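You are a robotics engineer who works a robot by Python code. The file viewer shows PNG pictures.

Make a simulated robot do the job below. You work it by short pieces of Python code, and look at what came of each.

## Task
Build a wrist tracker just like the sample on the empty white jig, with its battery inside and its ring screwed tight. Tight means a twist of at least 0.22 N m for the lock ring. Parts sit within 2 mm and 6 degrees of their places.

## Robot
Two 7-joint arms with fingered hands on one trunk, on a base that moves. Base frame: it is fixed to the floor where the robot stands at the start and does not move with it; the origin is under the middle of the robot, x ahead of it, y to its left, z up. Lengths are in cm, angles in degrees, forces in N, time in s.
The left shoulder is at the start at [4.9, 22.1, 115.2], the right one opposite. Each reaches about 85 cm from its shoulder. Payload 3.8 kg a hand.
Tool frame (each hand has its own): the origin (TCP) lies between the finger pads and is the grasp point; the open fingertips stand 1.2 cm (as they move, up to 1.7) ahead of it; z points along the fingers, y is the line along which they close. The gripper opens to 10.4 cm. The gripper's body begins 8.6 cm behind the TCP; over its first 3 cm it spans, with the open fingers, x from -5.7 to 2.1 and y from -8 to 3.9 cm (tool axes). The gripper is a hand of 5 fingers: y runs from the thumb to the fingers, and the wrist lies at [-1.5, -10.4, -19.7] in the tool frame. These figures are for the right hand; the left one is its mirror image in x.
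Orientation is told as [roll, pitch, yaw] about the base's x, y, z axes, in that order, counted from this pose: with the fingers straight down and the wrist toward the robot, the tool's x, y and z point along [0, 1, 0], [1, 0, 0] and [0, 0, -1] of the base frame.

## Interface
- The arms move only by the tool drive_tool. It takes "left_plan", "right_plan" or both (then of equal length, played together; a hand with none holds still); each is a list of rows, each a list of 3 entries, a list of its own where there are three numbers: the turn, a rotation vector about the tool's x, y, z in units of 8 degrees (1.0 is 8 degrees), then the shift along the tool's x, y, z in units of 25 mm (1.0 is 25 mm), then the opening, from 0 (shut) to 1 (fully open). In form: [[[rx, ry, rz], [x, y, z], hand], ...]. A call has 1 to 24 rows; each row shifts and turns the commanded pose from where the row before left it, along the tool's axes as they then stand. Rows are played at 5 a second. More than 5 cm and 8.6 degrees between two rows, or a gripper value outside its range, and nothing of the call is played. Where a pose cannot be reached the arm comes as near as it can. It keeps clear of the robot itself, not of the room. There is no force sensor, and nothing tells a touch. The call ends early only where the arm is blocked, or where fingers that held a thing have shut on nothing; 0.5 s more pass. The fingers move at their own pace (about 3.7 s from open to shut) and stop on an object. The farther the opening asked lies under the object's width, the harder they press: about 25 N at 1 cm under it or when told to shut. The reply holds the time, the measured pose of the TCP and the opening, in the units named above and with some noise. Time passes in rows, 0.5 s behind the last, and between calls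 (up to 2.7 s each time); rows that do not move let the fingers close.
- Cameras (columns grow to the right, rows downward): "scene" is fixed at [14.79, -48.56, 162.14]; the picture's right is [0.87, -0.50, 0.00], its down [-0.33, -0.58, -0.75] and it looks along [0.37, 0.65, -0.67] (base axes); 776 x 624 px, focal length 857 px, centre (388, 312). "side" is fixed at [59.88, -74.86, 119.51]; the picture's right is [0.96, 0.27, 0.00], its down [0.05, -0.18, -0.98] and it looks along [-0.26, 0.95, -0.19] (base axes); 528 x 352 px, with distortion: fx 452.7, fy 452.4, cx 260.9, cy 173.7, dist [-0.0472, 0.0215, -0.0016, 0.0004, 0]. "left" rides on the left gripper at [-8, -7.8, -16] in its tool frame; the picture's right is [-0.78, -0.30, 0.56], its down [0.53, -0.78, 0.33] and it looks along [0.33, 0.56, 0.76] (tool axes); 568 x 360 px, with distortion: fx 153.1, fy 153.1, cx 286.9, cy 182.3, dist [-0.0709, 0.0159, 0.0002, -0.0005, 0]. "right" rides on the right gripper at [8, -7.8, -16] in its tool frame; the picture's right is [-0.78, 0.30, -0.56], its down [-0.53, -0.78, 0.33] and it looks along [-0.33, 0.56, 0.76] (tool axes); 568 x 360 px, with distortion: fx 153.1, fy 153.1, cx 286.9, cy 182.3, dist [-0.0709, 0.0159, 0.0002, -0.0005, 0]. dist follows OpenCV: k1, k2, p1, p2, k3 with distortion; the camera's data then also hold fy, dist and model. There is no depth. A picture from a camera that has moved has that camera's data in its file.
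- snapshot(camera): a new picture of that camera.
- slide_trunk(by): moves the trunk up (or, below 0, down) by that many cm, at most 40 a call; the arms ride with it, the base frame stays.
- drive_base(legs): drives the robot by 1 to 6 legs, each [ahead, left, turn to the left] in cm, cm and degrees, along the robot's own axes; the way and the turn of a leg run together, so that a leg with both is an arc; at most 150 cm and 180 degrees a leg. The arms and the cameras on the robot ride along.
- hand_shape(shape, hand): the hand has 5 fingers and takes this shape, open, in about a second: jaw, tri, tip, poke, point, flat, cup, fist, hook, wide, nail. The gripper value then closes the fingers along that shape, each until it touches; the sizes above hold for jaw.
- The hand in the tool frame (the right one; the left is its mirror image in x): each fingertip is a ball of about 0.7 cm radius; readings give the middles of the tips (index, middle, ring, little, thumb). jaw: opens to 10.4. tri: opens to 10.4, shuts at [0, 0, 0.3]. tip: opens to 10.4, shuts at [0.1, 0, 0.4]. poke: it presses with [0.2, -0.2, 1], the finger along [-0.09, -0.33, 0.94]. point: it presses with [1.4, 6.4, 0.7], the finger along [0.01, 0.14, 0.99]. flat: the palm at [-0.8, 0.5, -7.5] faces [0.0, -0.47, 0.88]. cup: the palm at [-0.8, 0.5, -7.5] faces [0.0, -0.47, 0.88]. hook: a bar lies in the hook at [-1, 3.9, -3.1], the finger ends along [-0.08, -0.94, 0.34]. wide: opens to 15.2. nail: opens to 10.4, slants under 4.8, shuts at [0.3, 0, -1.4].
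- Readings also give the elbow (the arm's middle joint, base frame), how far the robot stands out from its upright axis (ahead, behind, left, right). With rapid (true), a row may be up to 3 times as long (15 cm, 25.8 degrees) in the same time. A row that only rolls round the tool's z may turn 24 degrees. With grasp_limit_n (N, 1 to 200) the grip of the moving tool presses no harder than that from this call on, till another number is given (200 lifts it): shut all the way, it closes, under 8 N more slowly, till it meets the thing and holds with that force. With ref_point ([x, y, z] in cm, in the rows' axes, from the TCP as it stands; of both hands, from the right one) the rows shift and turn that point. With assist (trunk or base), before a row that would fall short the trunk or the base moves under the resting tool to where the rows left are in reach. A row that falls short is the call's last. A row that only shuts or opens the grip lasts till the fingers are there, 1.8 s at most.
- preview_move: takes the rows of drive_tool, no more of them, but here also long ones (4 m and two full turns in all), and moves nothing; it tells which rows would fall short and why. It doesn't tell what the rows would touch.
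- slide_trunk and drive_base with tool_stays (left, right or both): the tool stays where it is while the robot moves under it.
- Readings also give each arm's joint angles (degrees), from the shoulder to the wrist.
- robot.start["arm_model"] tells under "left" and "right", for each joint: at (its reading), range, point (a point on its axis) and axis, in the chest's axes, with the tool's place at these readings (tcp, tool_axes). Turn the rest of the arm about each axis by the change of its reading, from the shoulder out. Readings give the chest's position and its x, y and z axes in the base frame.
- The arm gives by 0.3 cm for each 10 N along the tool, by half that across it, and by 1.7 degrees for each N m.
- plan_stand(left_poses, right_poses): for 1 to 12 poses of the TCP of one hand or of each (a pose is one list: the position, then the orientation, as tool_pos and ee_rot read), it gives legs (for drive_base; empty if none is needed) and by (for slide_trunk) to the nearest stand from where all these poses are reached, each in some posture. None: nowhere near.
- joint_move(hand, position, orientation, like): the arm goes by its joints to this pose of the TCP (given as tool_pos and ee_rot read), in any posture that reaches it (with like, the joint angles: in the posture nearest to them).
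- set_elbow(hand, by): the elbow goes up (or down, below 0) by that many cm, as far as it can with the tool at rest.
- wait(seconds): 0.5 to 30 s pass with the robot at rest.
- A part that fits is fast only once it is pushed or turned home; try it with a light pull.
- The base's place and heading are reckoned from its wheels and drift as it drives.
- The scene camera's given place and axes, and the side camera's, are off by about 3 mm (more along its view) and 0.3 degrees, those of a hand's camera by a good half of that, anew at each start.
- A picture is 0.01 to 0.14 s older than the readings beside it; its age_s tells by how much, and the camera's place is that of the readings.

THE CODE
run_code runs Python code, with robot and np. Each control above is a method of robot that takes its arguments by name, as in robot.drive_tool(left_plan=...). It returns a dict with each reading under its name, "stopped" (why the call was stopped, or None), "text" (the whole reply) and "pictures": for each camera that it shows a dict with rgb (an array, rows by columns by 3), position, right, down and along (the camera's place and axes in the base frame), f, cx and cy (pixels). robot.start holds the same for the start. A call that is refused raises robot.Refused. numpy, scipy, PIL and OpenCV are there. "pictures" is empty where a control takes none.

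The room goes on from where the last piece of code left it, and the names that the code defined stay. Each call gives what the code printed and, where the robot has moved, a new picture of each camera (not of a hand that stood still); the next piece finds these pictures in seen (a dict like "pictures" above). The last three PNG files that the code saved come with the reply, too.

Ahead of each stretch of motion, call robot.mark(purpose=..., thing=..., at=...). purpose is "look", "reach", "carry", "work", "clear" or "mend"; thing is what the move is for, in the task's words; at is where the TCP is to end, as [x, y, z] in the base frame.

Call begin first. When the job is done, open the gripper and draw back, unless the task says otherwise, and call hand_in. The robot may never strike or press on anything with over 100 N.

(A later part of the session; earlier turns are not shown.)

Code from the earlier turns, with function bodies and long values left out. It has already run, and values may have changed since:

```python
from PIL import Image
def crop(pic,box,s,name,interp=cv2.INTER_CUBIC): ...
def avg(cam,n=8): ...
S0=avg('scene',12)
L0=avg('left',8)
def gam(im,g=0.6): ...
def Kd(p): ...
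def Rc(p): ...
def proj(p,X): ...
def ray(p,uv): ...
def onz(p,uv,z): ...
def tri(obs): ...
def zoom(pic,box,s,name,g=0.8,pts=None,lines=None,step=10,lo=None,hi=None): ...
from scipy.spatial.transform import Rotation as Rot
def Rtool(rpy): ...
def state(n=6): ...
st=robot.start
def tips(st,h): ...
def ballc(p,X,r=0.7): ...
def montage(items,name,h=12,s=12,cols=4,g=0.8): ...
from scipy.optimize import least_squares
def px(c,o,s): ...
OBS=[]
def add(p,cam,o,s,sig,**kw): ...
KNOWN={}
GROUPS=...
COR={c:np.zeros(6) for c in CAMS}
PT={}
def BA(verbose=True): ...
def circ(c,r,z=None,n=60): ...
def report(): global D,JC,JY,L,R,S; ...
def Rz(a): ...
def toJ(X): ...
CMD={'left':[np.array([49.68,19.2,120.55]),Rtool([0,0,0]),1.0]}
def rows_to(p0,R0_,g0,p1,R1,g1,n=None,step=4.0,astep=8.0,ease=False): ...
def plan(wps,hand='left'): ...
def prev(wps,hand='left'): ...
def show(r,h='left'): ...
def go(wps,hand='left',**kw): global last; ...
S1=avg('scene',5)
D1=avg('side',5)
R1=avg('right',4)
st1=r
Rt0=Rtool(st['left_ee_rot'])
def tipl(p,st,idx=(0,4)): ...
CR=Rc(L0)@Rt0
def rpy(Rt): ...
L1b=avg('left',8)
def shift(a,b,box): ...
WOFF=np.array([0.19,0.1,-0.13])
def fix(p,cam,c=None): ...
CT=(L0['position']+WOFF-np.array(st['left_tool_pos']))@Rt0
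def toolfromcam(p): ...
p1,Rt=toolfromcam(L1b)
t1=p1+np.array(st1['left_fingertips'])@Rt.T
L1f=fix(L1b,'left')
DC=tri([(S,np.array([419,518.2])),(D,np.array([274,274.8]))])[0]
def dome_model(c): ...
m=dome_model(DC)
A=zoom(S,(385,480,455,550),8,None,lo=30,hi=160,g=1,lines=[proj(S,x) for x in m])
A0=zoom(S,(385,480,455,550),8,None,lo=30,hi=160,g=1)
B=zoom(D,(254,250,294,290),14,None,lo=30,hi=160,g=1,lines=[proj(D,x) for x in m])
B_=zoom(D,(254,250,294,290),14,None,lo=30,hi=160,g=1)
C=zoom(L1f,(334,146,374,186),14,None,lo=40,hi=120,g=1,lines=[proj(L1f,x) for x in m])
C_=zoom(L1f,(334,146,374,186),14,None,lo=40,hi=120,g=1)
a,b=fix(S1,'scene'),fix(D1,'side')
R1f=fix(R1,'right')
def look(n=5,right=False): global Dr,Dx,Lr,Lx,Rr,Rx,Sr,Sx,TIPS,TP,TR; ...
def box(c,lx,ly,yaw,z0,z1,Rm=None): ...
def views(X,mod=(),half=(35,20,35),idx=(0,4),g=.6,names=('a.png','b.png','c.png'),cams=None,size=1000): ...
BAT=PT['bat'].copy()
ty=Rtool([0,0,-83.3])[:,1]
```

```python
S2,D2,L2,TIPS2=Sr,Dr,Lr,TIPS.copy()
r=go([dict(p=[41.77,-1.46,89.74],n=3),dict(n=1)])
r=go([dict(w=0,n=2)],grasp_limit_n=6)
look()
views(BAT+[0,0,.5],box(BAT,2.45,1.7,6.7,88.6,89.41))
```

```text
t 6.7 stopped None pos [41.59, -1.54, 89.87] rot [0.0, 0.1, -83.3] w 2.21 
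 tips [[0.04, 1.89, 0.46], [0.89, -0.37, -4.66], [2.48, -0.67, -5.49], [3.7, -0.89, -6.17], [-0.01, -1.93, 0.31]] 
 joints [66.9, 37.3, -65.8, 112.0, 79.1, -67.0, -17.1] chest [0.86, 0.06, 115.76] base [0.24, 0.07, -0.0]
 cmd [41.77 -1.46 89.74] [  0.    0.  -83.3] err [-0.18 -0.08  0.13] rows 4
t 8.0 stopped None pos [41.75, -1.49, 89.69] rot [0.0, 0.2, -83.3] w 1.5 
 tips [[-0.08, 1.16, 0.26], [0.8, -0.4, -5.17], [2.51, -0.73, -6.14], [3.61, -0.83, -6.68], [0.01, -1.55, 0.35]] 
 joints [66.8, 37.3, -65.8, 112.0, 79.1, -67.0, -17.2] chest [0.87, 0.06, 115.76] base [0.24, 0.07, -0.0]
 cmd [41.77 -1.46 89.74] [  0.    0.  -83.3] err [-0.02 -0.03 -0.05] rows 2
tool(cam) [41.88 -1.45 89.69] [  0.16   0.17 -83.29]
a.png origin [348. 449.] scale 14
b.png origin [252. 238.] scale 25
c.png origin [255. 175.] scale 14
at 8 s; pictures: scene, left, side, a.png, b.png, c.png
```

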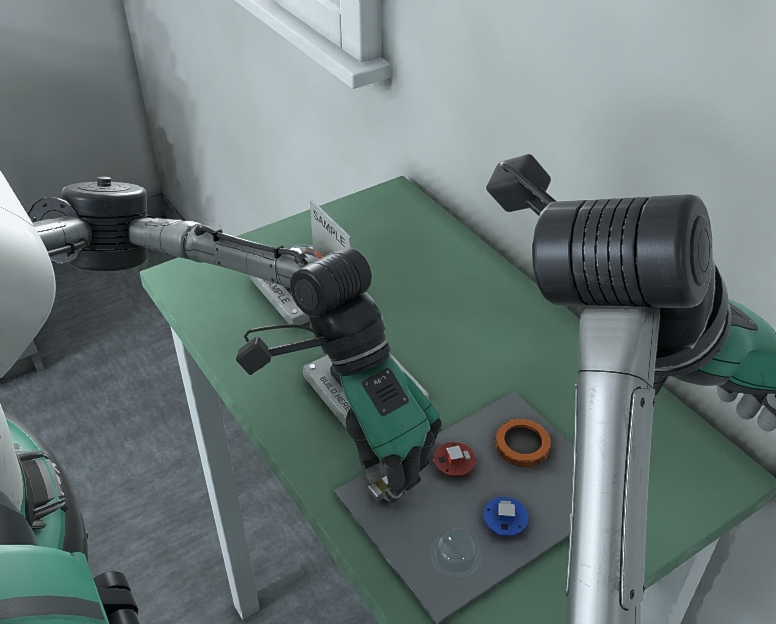

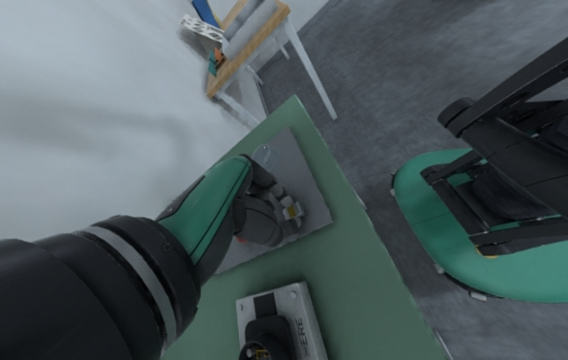

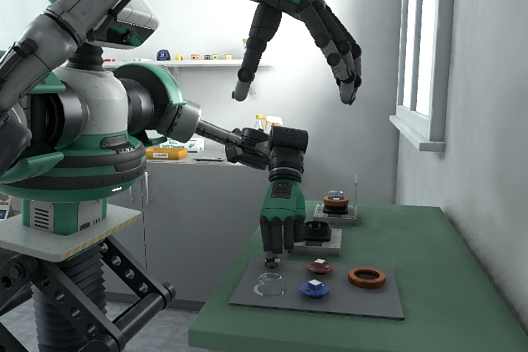

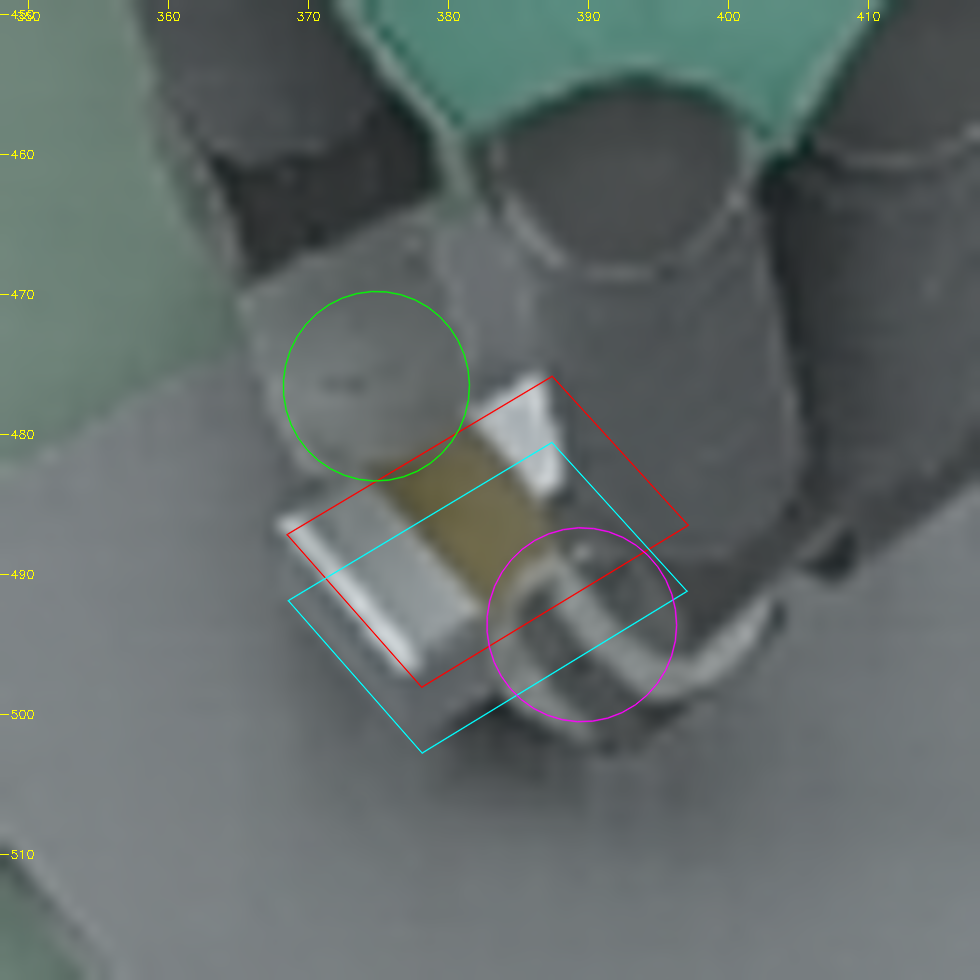

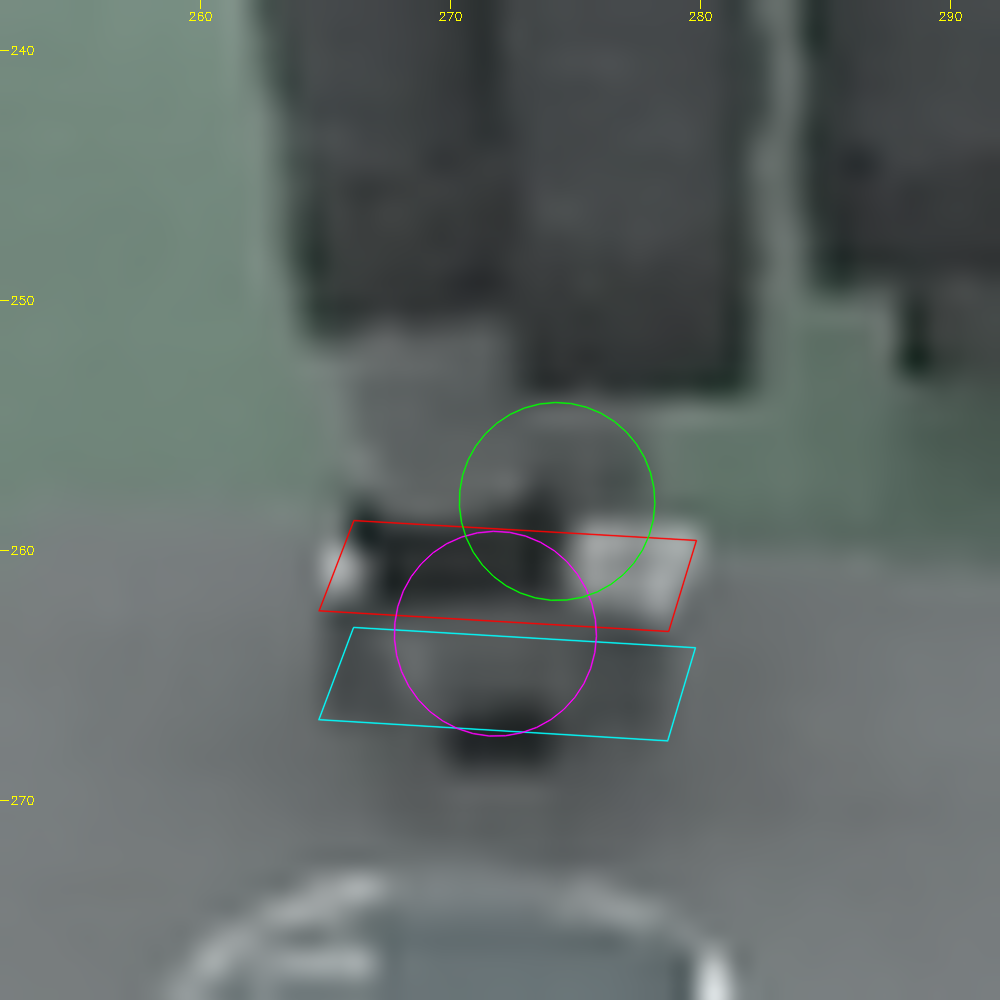

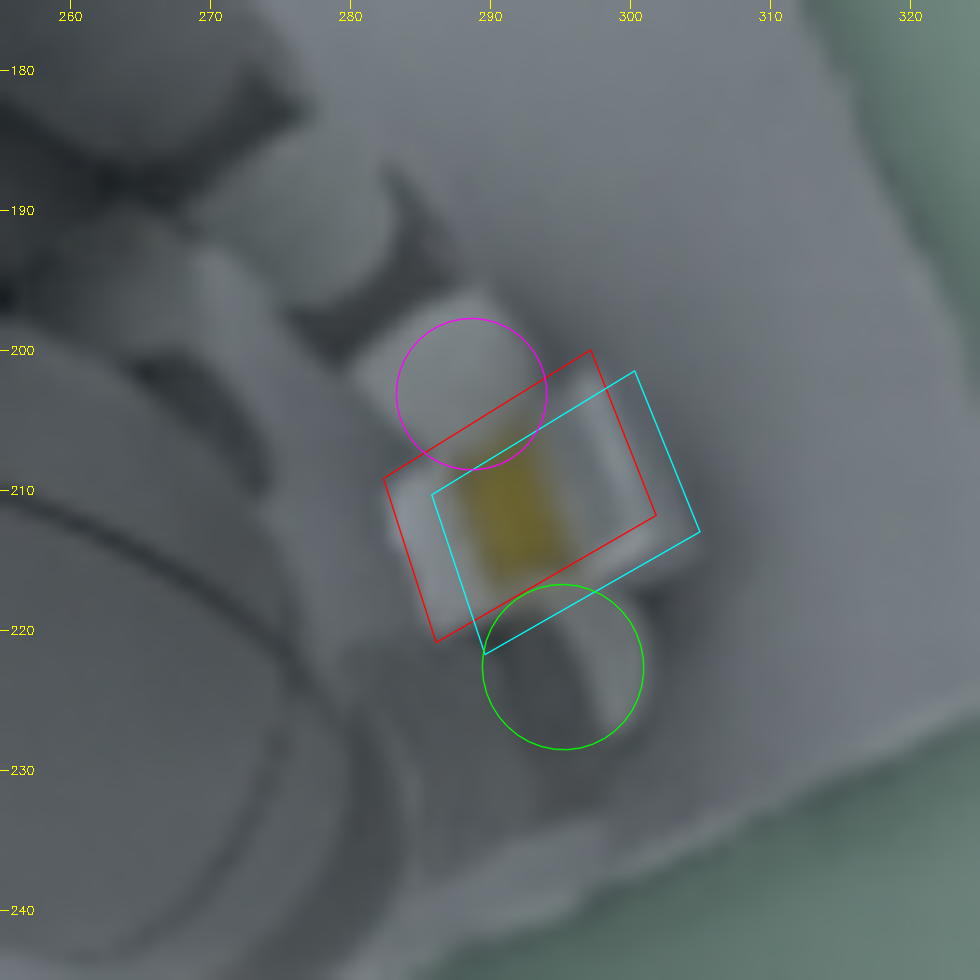

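```python
L3=Lr; TP3,TR3=TP.copy(),TR.copy()
robot.mark(purpose='carry',thing='battery',at=[47.3,12.6,92.6])
r=go([dict(d=[0,0,3.2],n=4)])
look()
Bc=TP+TR@np.array([-0.1,-0.12,0.28])
views(Bc,box(Bc,2.45,1.7,6.7,Bc[2]-.8,Bc[2]))
```

```text
t 9.2 stopped None pos [41.62, -1.47, 92.88] rot [0.0, 0.2, -83.3] w 1.5 
 tips [[-0.08, 1.16, 0.26], [0.78, -0.23, -5.9], [2.51, -0.52, -6.44], [3.76, -0.57, -6.98], [0.01, -1.55, 0.35]] 
 joints [69.5, 36.9, -63.7, 113.0, 81.4, -70.2, -15.3] chest [0.86, 0.05, 115.76] base [0.24, 0.07, -0.0]
 cmd [41.77 -1.46 92.94] [  0.    0.  -83.3] err [-0.15 -0.01 -0.06] rows 4
tool(cam) [41.87 -1.5  92.85] [  0.23   0.28 -83.38]
a.png origin [347. 432.] scale 14
b.png origin [253. 224.] scale 25
c.png origin [257. 177.] scale 14
at 9 s; pictures: scene, left, side, a.png, b.png, c.png
```

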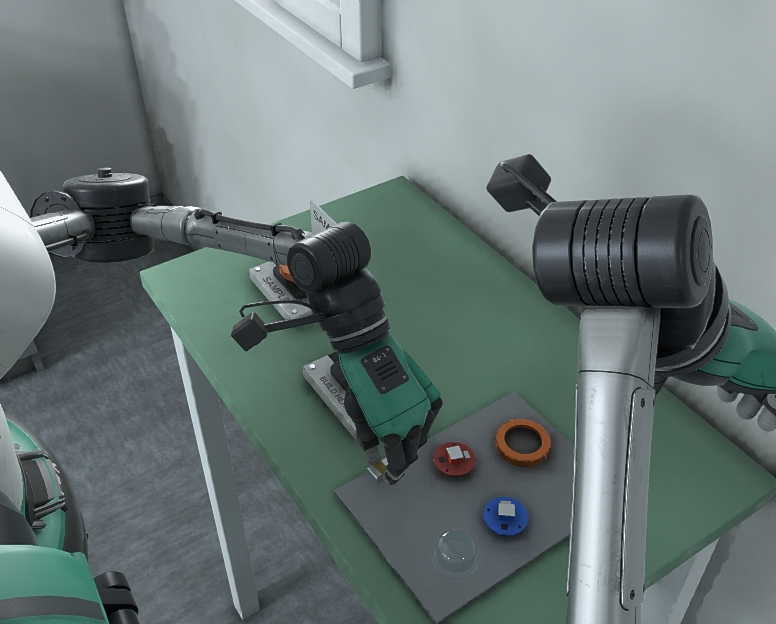

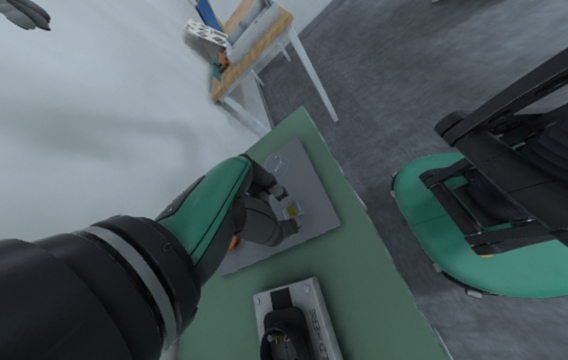

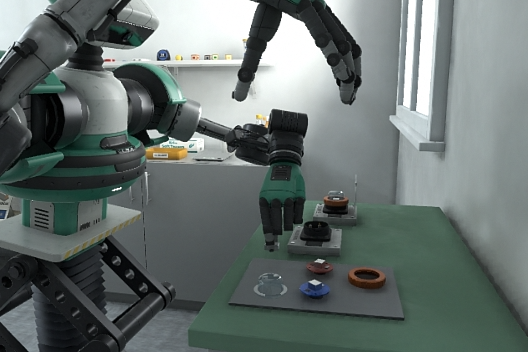

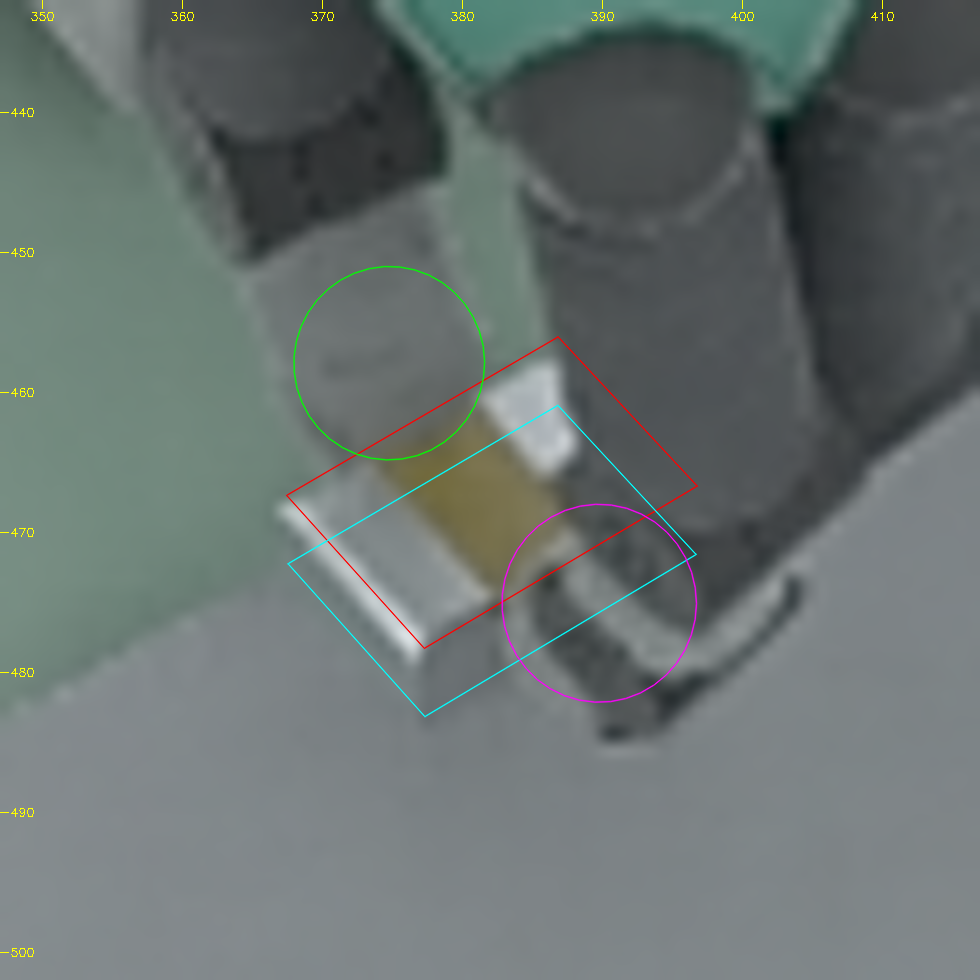

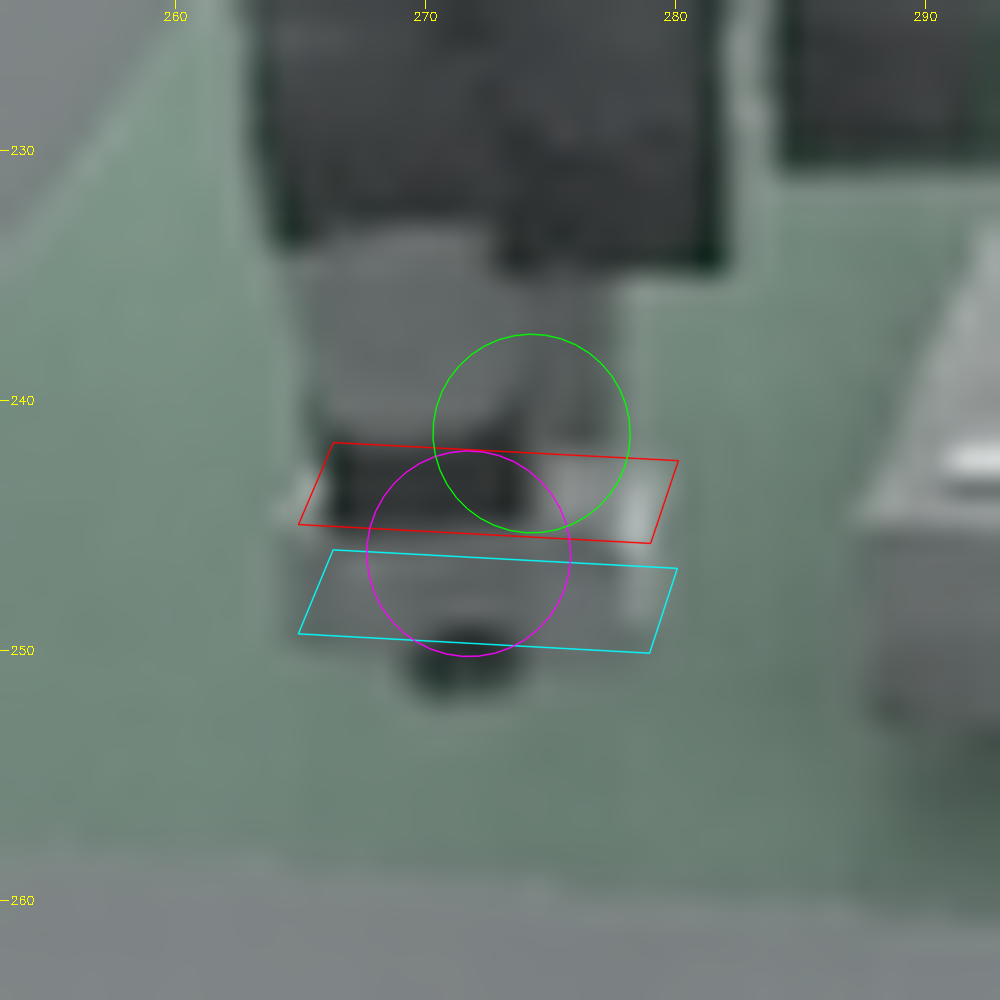

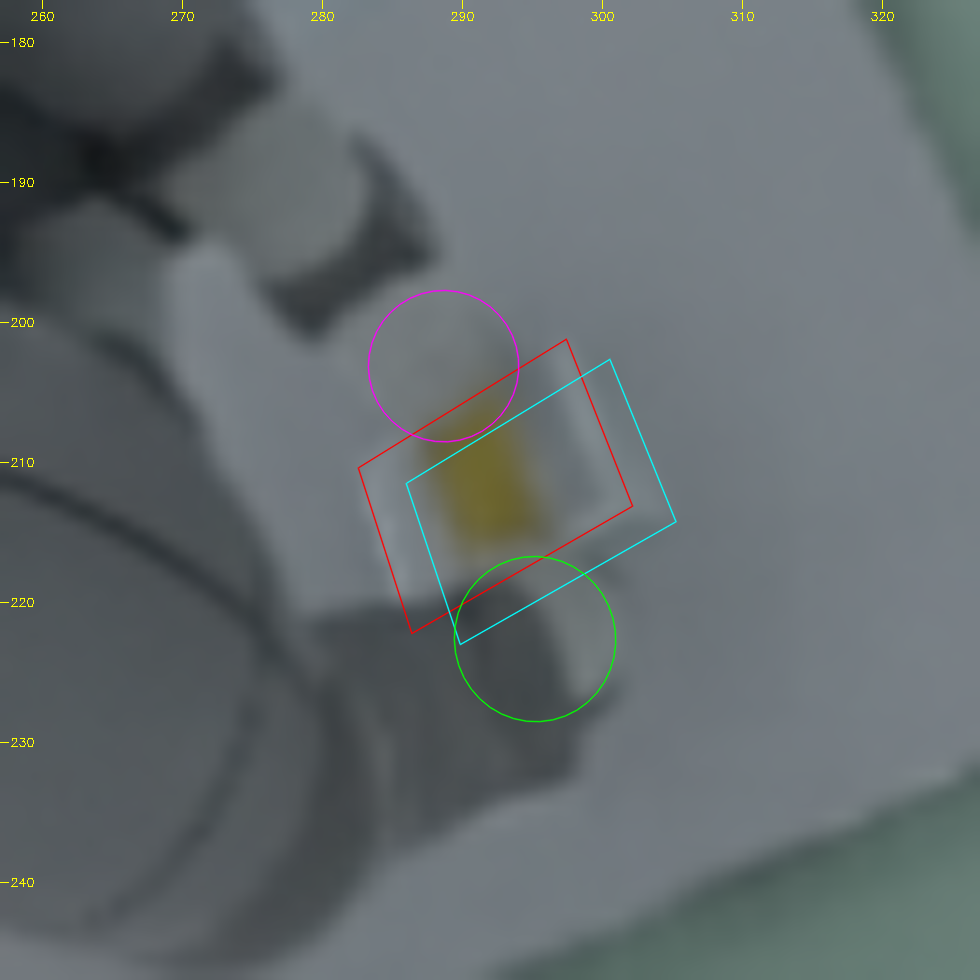

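```python
r=go([dict(p=[43.2,2.2,95.5],yaw=-58,n=4),dict(p=[47.1,11.8,95.3],yaw=-2,n=8),dict(p=[47.42,12.62,94.0],yaw=3.9,n=3)])
look(right=True)
def cmdpt(v): return CMD['left'][0]+CMD['left'][1]@np.array(v,float)
Bc=cmdpt([-0.1,-0.12,0.33])
HOUS=[circ(JC,2.52,92.27),circ(JC,2.35,92.27)]
views(Bc-[0,0,1],box(Bc,2.45,1.7,93.9,Bc[2]-.8,Bc[2])+HOUS,idx=())
```

```text
t 12.6 stopped None pos [47.34, 12.61, 93.93] rot [0.1, -0.1, 4.1] w 1.5 
 tips [[-0.08, 1.16, 0.26], [0.78, -0.23, -5.9], [2.51, -0.52, -6.44], [3.76, -0.57, -6.98], [0.01, -1.55, 0.35]] 
 joints [68.7, 49.7, -62.8, 127.1, 41.7, -92.9, 70.0] chest [0.89, 0.06, 115.73] base [0.24, 0.07, -0.0]
 cmd [47.42 12.62 94.  ] [0.  0.  3.9] err [-0.08 -0.01 -0.07] rows 15
tool(cam) [47.5  12.58 93.93] [ 0.24 -0.09  3.97]
a.png origin [330. 328.] scale 14
b.png origin [296. 203.] scale 25
c.png origin [261. 179.] scale 14
at 13 s; pictures: scene, left, side, a.png, b.png, c.png
```

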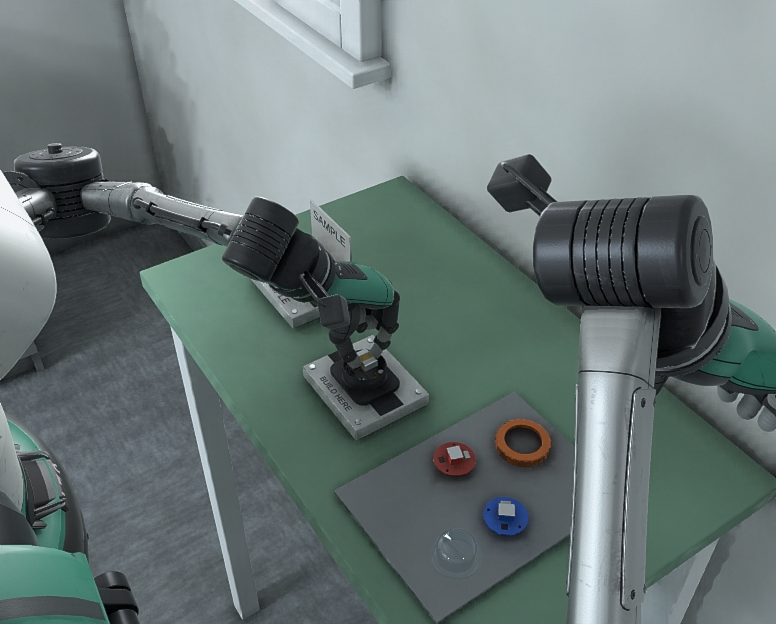

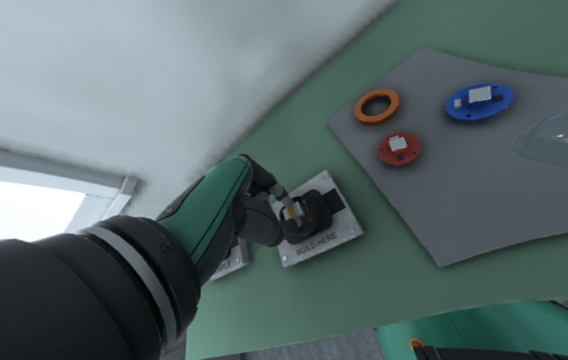

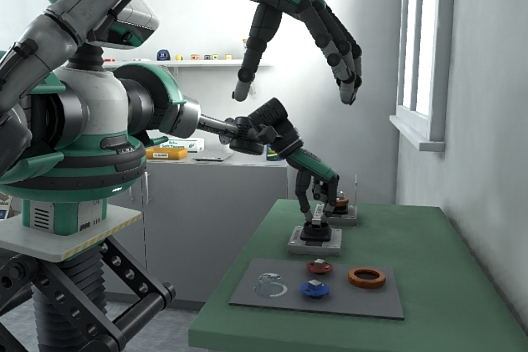

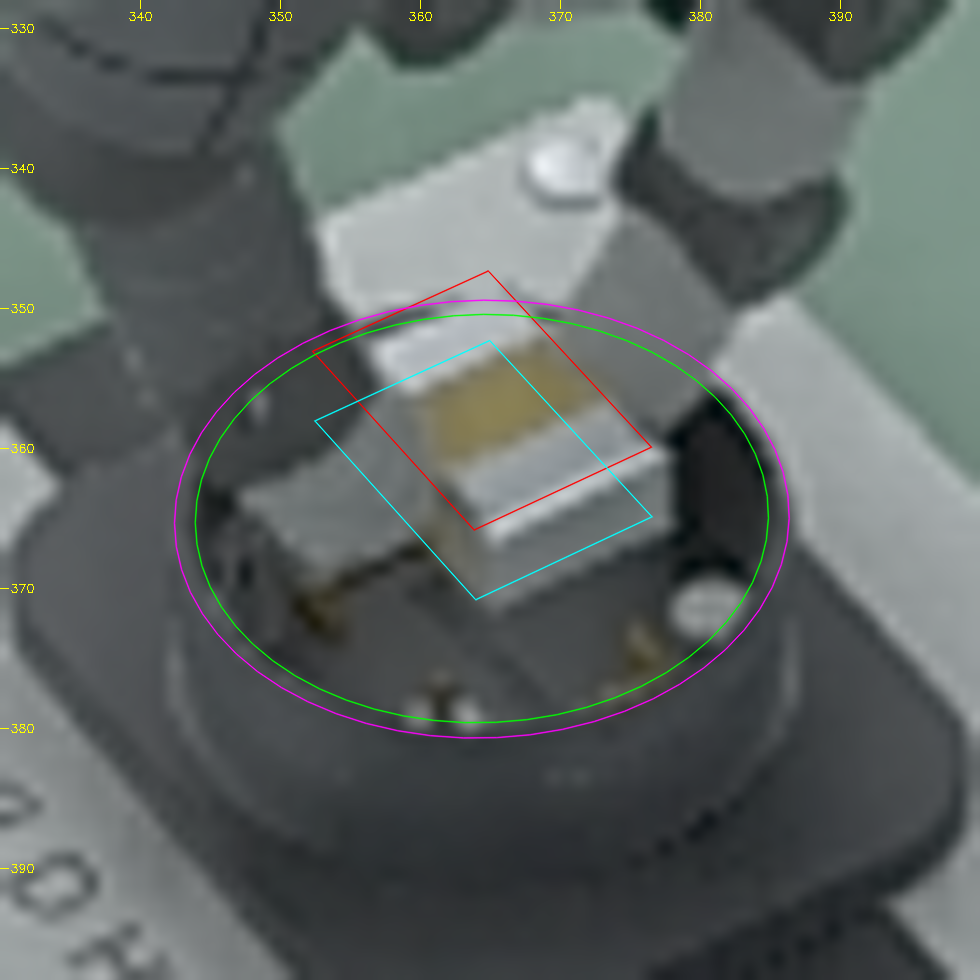

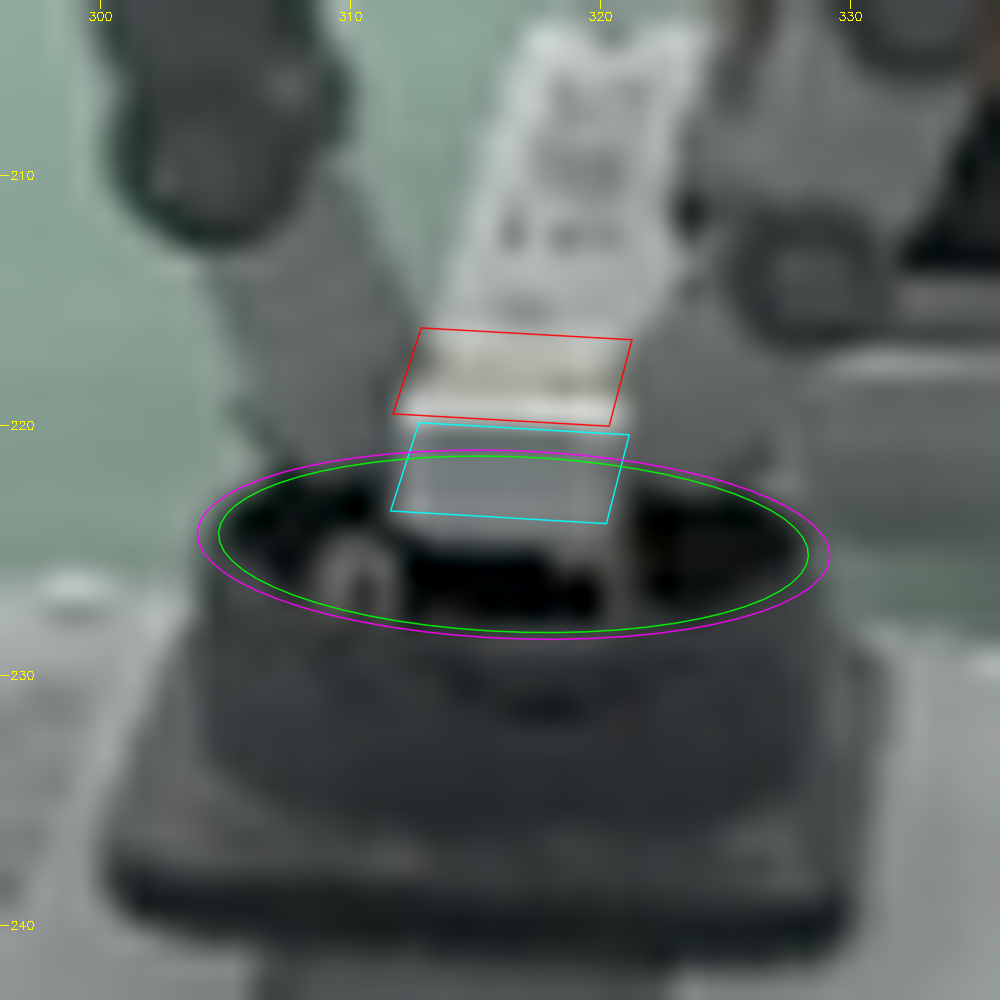

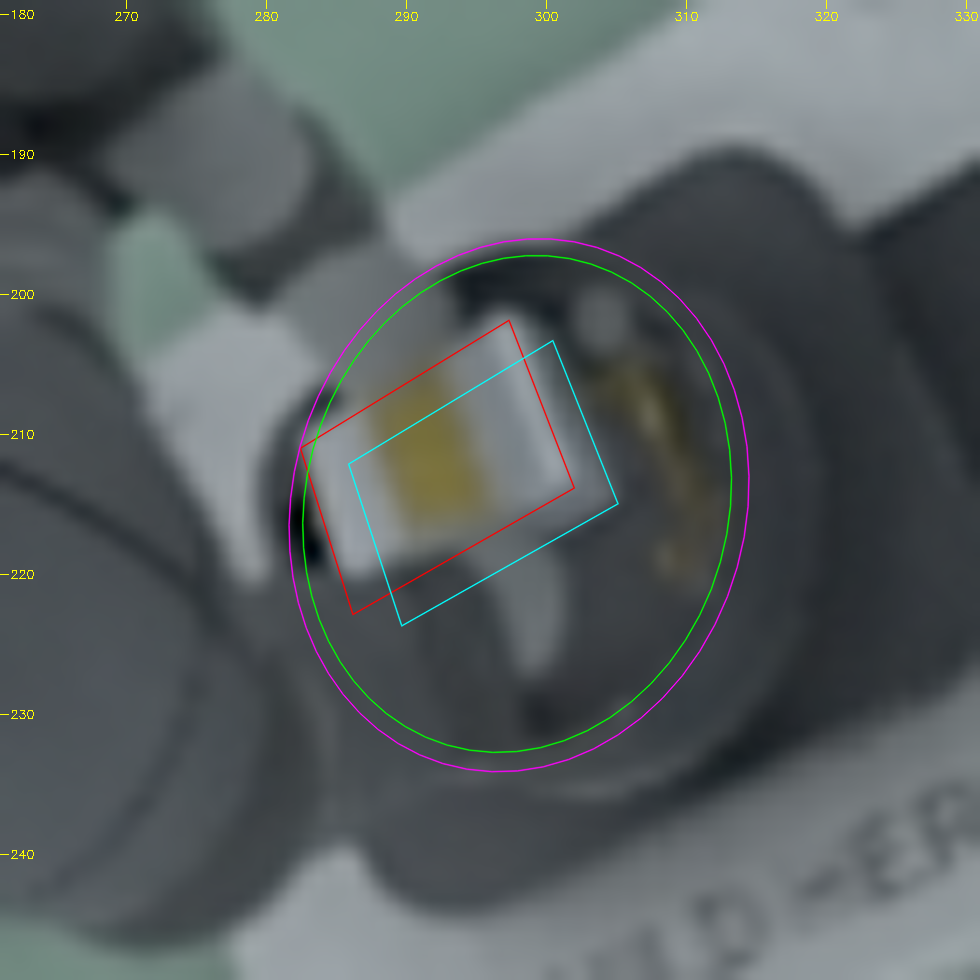

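```python
S4,D4,L4=Sr,Dr,Lr
PT['stW'],PT['stE']=onz(S,px([(746,792),(952,688)],(298,328),9),89.83)
PT['post2']=onz(S,px((779,512),(325,335),14),91.66)[0]
JP=['sNW','sNE','sSE','sSW','jNW','jNE','jSE','jSW','stW','stE','post2','red','blue','ring','mNE','mNW']
zoom(Lx,(265,160,375,275),10,'a.png',g=.6,pts=proj(Lx,[PT[k] for k in JP]))
zoom(Lx,(320,75,520,175),6,'b.png',g=.6,pts=proj(Lx,[PT[k] for k in JP]))
zoom(Sx,(342,340,390,388),22,'c.png',g=.6)
```

```text
at 13 s; pictures: a.png, b.png, c.png
```

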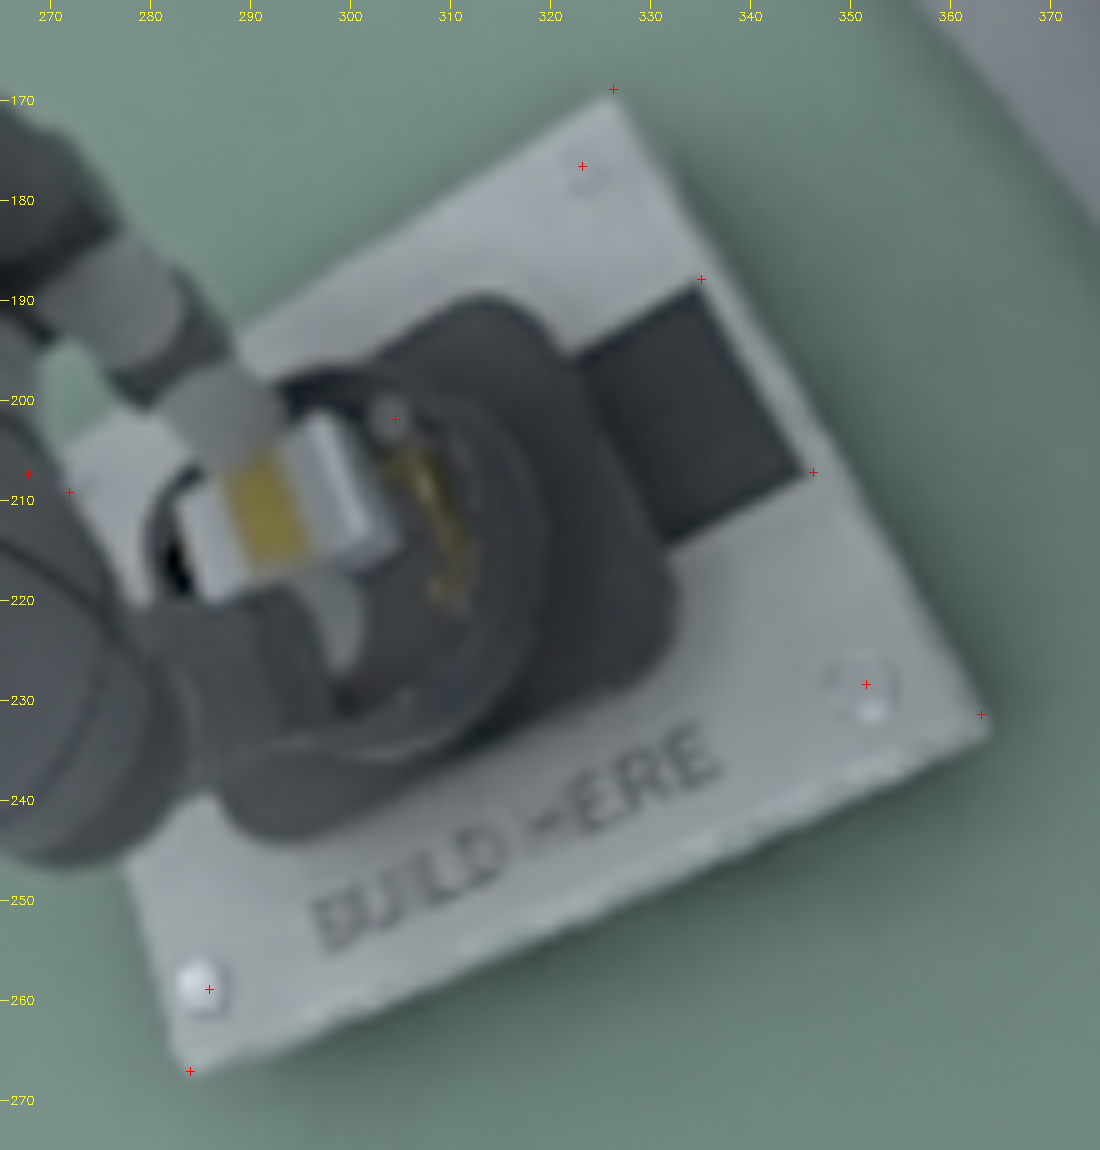

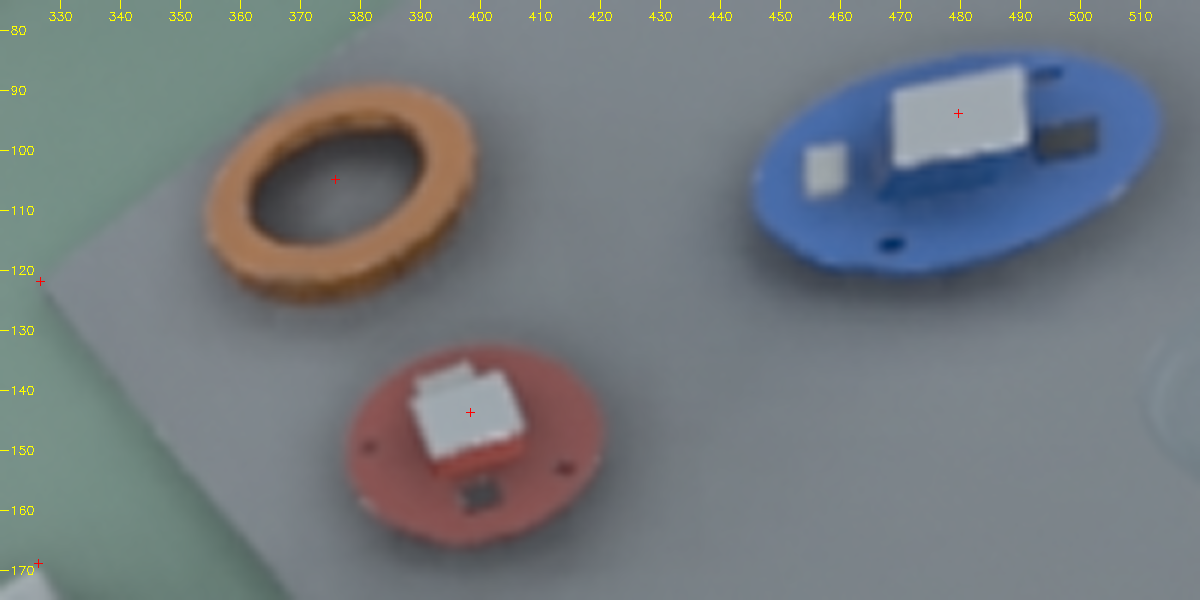

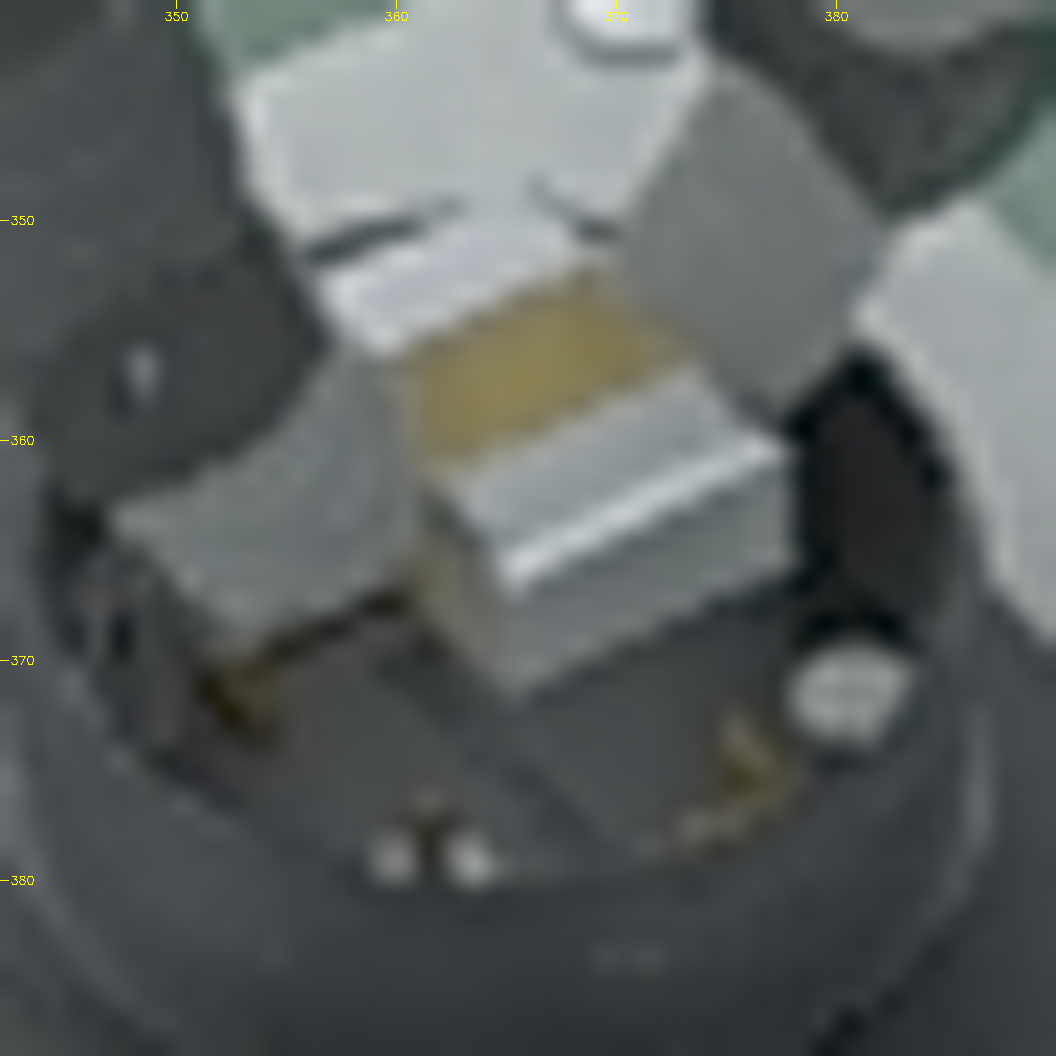

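```python
add(S0,'scene',(298,328),9,.4,stW=(746,792),stE=(952,688))
add(S0,'scene',(325,335),14,.3,post2=(780,513))
add(L4,'left',(265,160),10,.3,sNW=(202,986),sSW=(865,686),post2=(390,416),stW=(808,474),stE=(697,284),sSE=(582,170))
add(L4,'left',(265,160),10,.5,jSE=(610,92),jNW=(181,1075))
add(L4,'left',(320,75),6,.4,red=(467,414),blue=(959,116),ring=(336,179),hole2=(1046,74),bchip=(1068,140),mNE=(40,283),hole1=(891,245))
add(S0,'scene',(475,485),18,.3,hole1=(243,446))
GROUPS[-1]=['pin1','post1','post2']; GROUPS+= [['hole1','hole2'],['stW','stE']]
BA(False); report()
print({k:PT[k] for k in ('pin1','post1','post2','hole1','hole2','blue','ring','mNW','bat')}, COR)
def pnp(p,pts,uvs,sig=.3):
    def f(c):
        return np.r_[((proj(fix(p,'left',COR['left']+c),pts)-uvs)/sig).ravel(),c/np.array([.1,.1,.1,.15,.15,.15])]
    s=least_squares(f,np.zeros(6)); print('pnp',s.x,'rms',np.sqrt(np.mean(s.fun[:-6]**2))*sig)
    return fix(p,'left',COR['left']+s.x)
ol=[o for o in OBS if o[0] is L4]
Lx=pnp(L4,[PT[o[2]] for o in ol],np.array([o[3] for o in ol])); Sx=fix(S4,'scene'); Dx=fix(D4,'side')
def fitpose(obs,c0,yaw0,free=None,tilt=3):
    # obs: (picture, model point, uv, sigma)
    def f(x):
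        Rm=Rot.from_euler('xyz',x[3:6],degrees=True).as_matrix()
        r=[(proj(p,x[:3]+Rm@np.array(m,float))[0]-uv)/s for p,m,uv,s in obs]
        return np.r_[np.concatenate(r),x[3:5]/tilt]
    s=least_squares(f,np.r_[c0,0,0,yaw0]); sd=np.sqrt(np.diag(np.linalg.inv(s.jac.T@s.jac)))
    print('pose',s.x,'sd',sd,'res',np.round(s.fun,1)); return s.x
a,b,h=.86,1.23,.8
o=[(Sx,m,px(u,(342,340),22),.3) for m,u in [((-a,-b,0),(507,590)),((a,-b,0),(792,453)),((a,b,0),(530,180)),((-a,-b,-h),(512,703)),((a,-b,-h),(793,568))]]
o+=[(Dx,m,px(u,(296,203),25),.4) for m,u in [((-a,-b,0),(392,420)),((a,-b,0),(620,432)),((-a,-b,-h),(392,532)),((a,-b,-h),(620,545))]]
o+=[(Lx,m,px(u,(261,179),14),.5) for m,u in [((a,-b,0),(510,303)),((-a,-b,0),(577,478)),((a,b,0),(300,428)),((-a,-b,-h),(620,505))]]
xb=fitpose(o,Bc,3.9); print(toJ(xb[:3]))
def fromJ(Y): return np.atleast_2d(np.array(Y,float))@Rz(JY).T+[JC[0],JC[1],0]
def pocket(z,ax=1.02,by=1.36):
    return [fromJ([[-ax,s*(by-.5),z],[-ax,s*by,z],[ax,s*by,z],[ax,s*(by-.5),z]]) for s in(1,-1)]
zp=PT['pin1'][2]
HOUS=[circ(JC,2.52,zp+.6),circ(JC,2.35,zp+.6)]
m=pocket(zp-.62)+HOUS
zoom(S,(340,345,390,390),20,'a.png',g=.6,lines=[proj(S,x) for x in m])
m+=box(xb,1.72,2.46,0,xb[2]-.8,xb[2],Rot.from_euler('xyz',xb[3:6],degrees=True).as_matrix())
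zoom(Lx,(275,190,325,240),20,'b.png',g=.6,lines=[proj(Lx,x) for x in m])
Rx=fix(Rr,'right'); zoom(Rx,(0,120,70,180),14,'c.png',g=.6,lines=[proj(Rx,x) for x in m])
```

```text
jig [47.31 12.59 89.89] 3.869993096455445
{'pin1': array([47.69, 14.35, 91.66]), 'post1': array([45.9 , 13.84, 91.66]), 'post2': array([48.72, 11.25, 91.66]), 'hole1': array([49.58, -9.38, 89.61]), 'hole2': array([ 51.1 , -12.6 ,  89.61]), 'blue': array([ 50.71, -10.81,  90.58]), 'ring': array([58.05, -3.82, 89.73]), 'mNW': array([37.43,  1.19, 88.53]), 'bat': array([41.75, -1.5 , 89.42])} {'scene': array([ 0.2 , -0.09, -0.48,  0.02, -0.16,  0.07]), 'side': array([-0.07, -0.33,  0.56,  0.06,  0.1 ,  0.03]), 'left': array([ 0.06, -0.01,  0.09, -0.04,  0.05,  0.02]), 'right': array([ 0.19, -0.12,  0.07,  0.  , -0.06, -0.1 ])}
pnp [ 0.02  0.01  0.01 -0.02 -0.01  0.08] rms 0.14839697418321418
pose [47.39 12.41 93.59 -0.29 -0.58  3.46] sd [0.02 0.04 0.04 1.14 1.15 0.72] res [-0.3 -0.2 -0.6  0.5  0.5 -0.3 -0.4 -0.7 -0.4 -0.4  0.8  0.9 -0.1  0.8  0.7 -0.6 -0.2 -0.8  0.7  0.5  0.5 -0.2  0.8  0.8  0.6 -1.9 -0.1 -0.2]
[[ 0.07 -0.18 93.59]]
at 13 s; pictures: a.png, b.png, c.png
```

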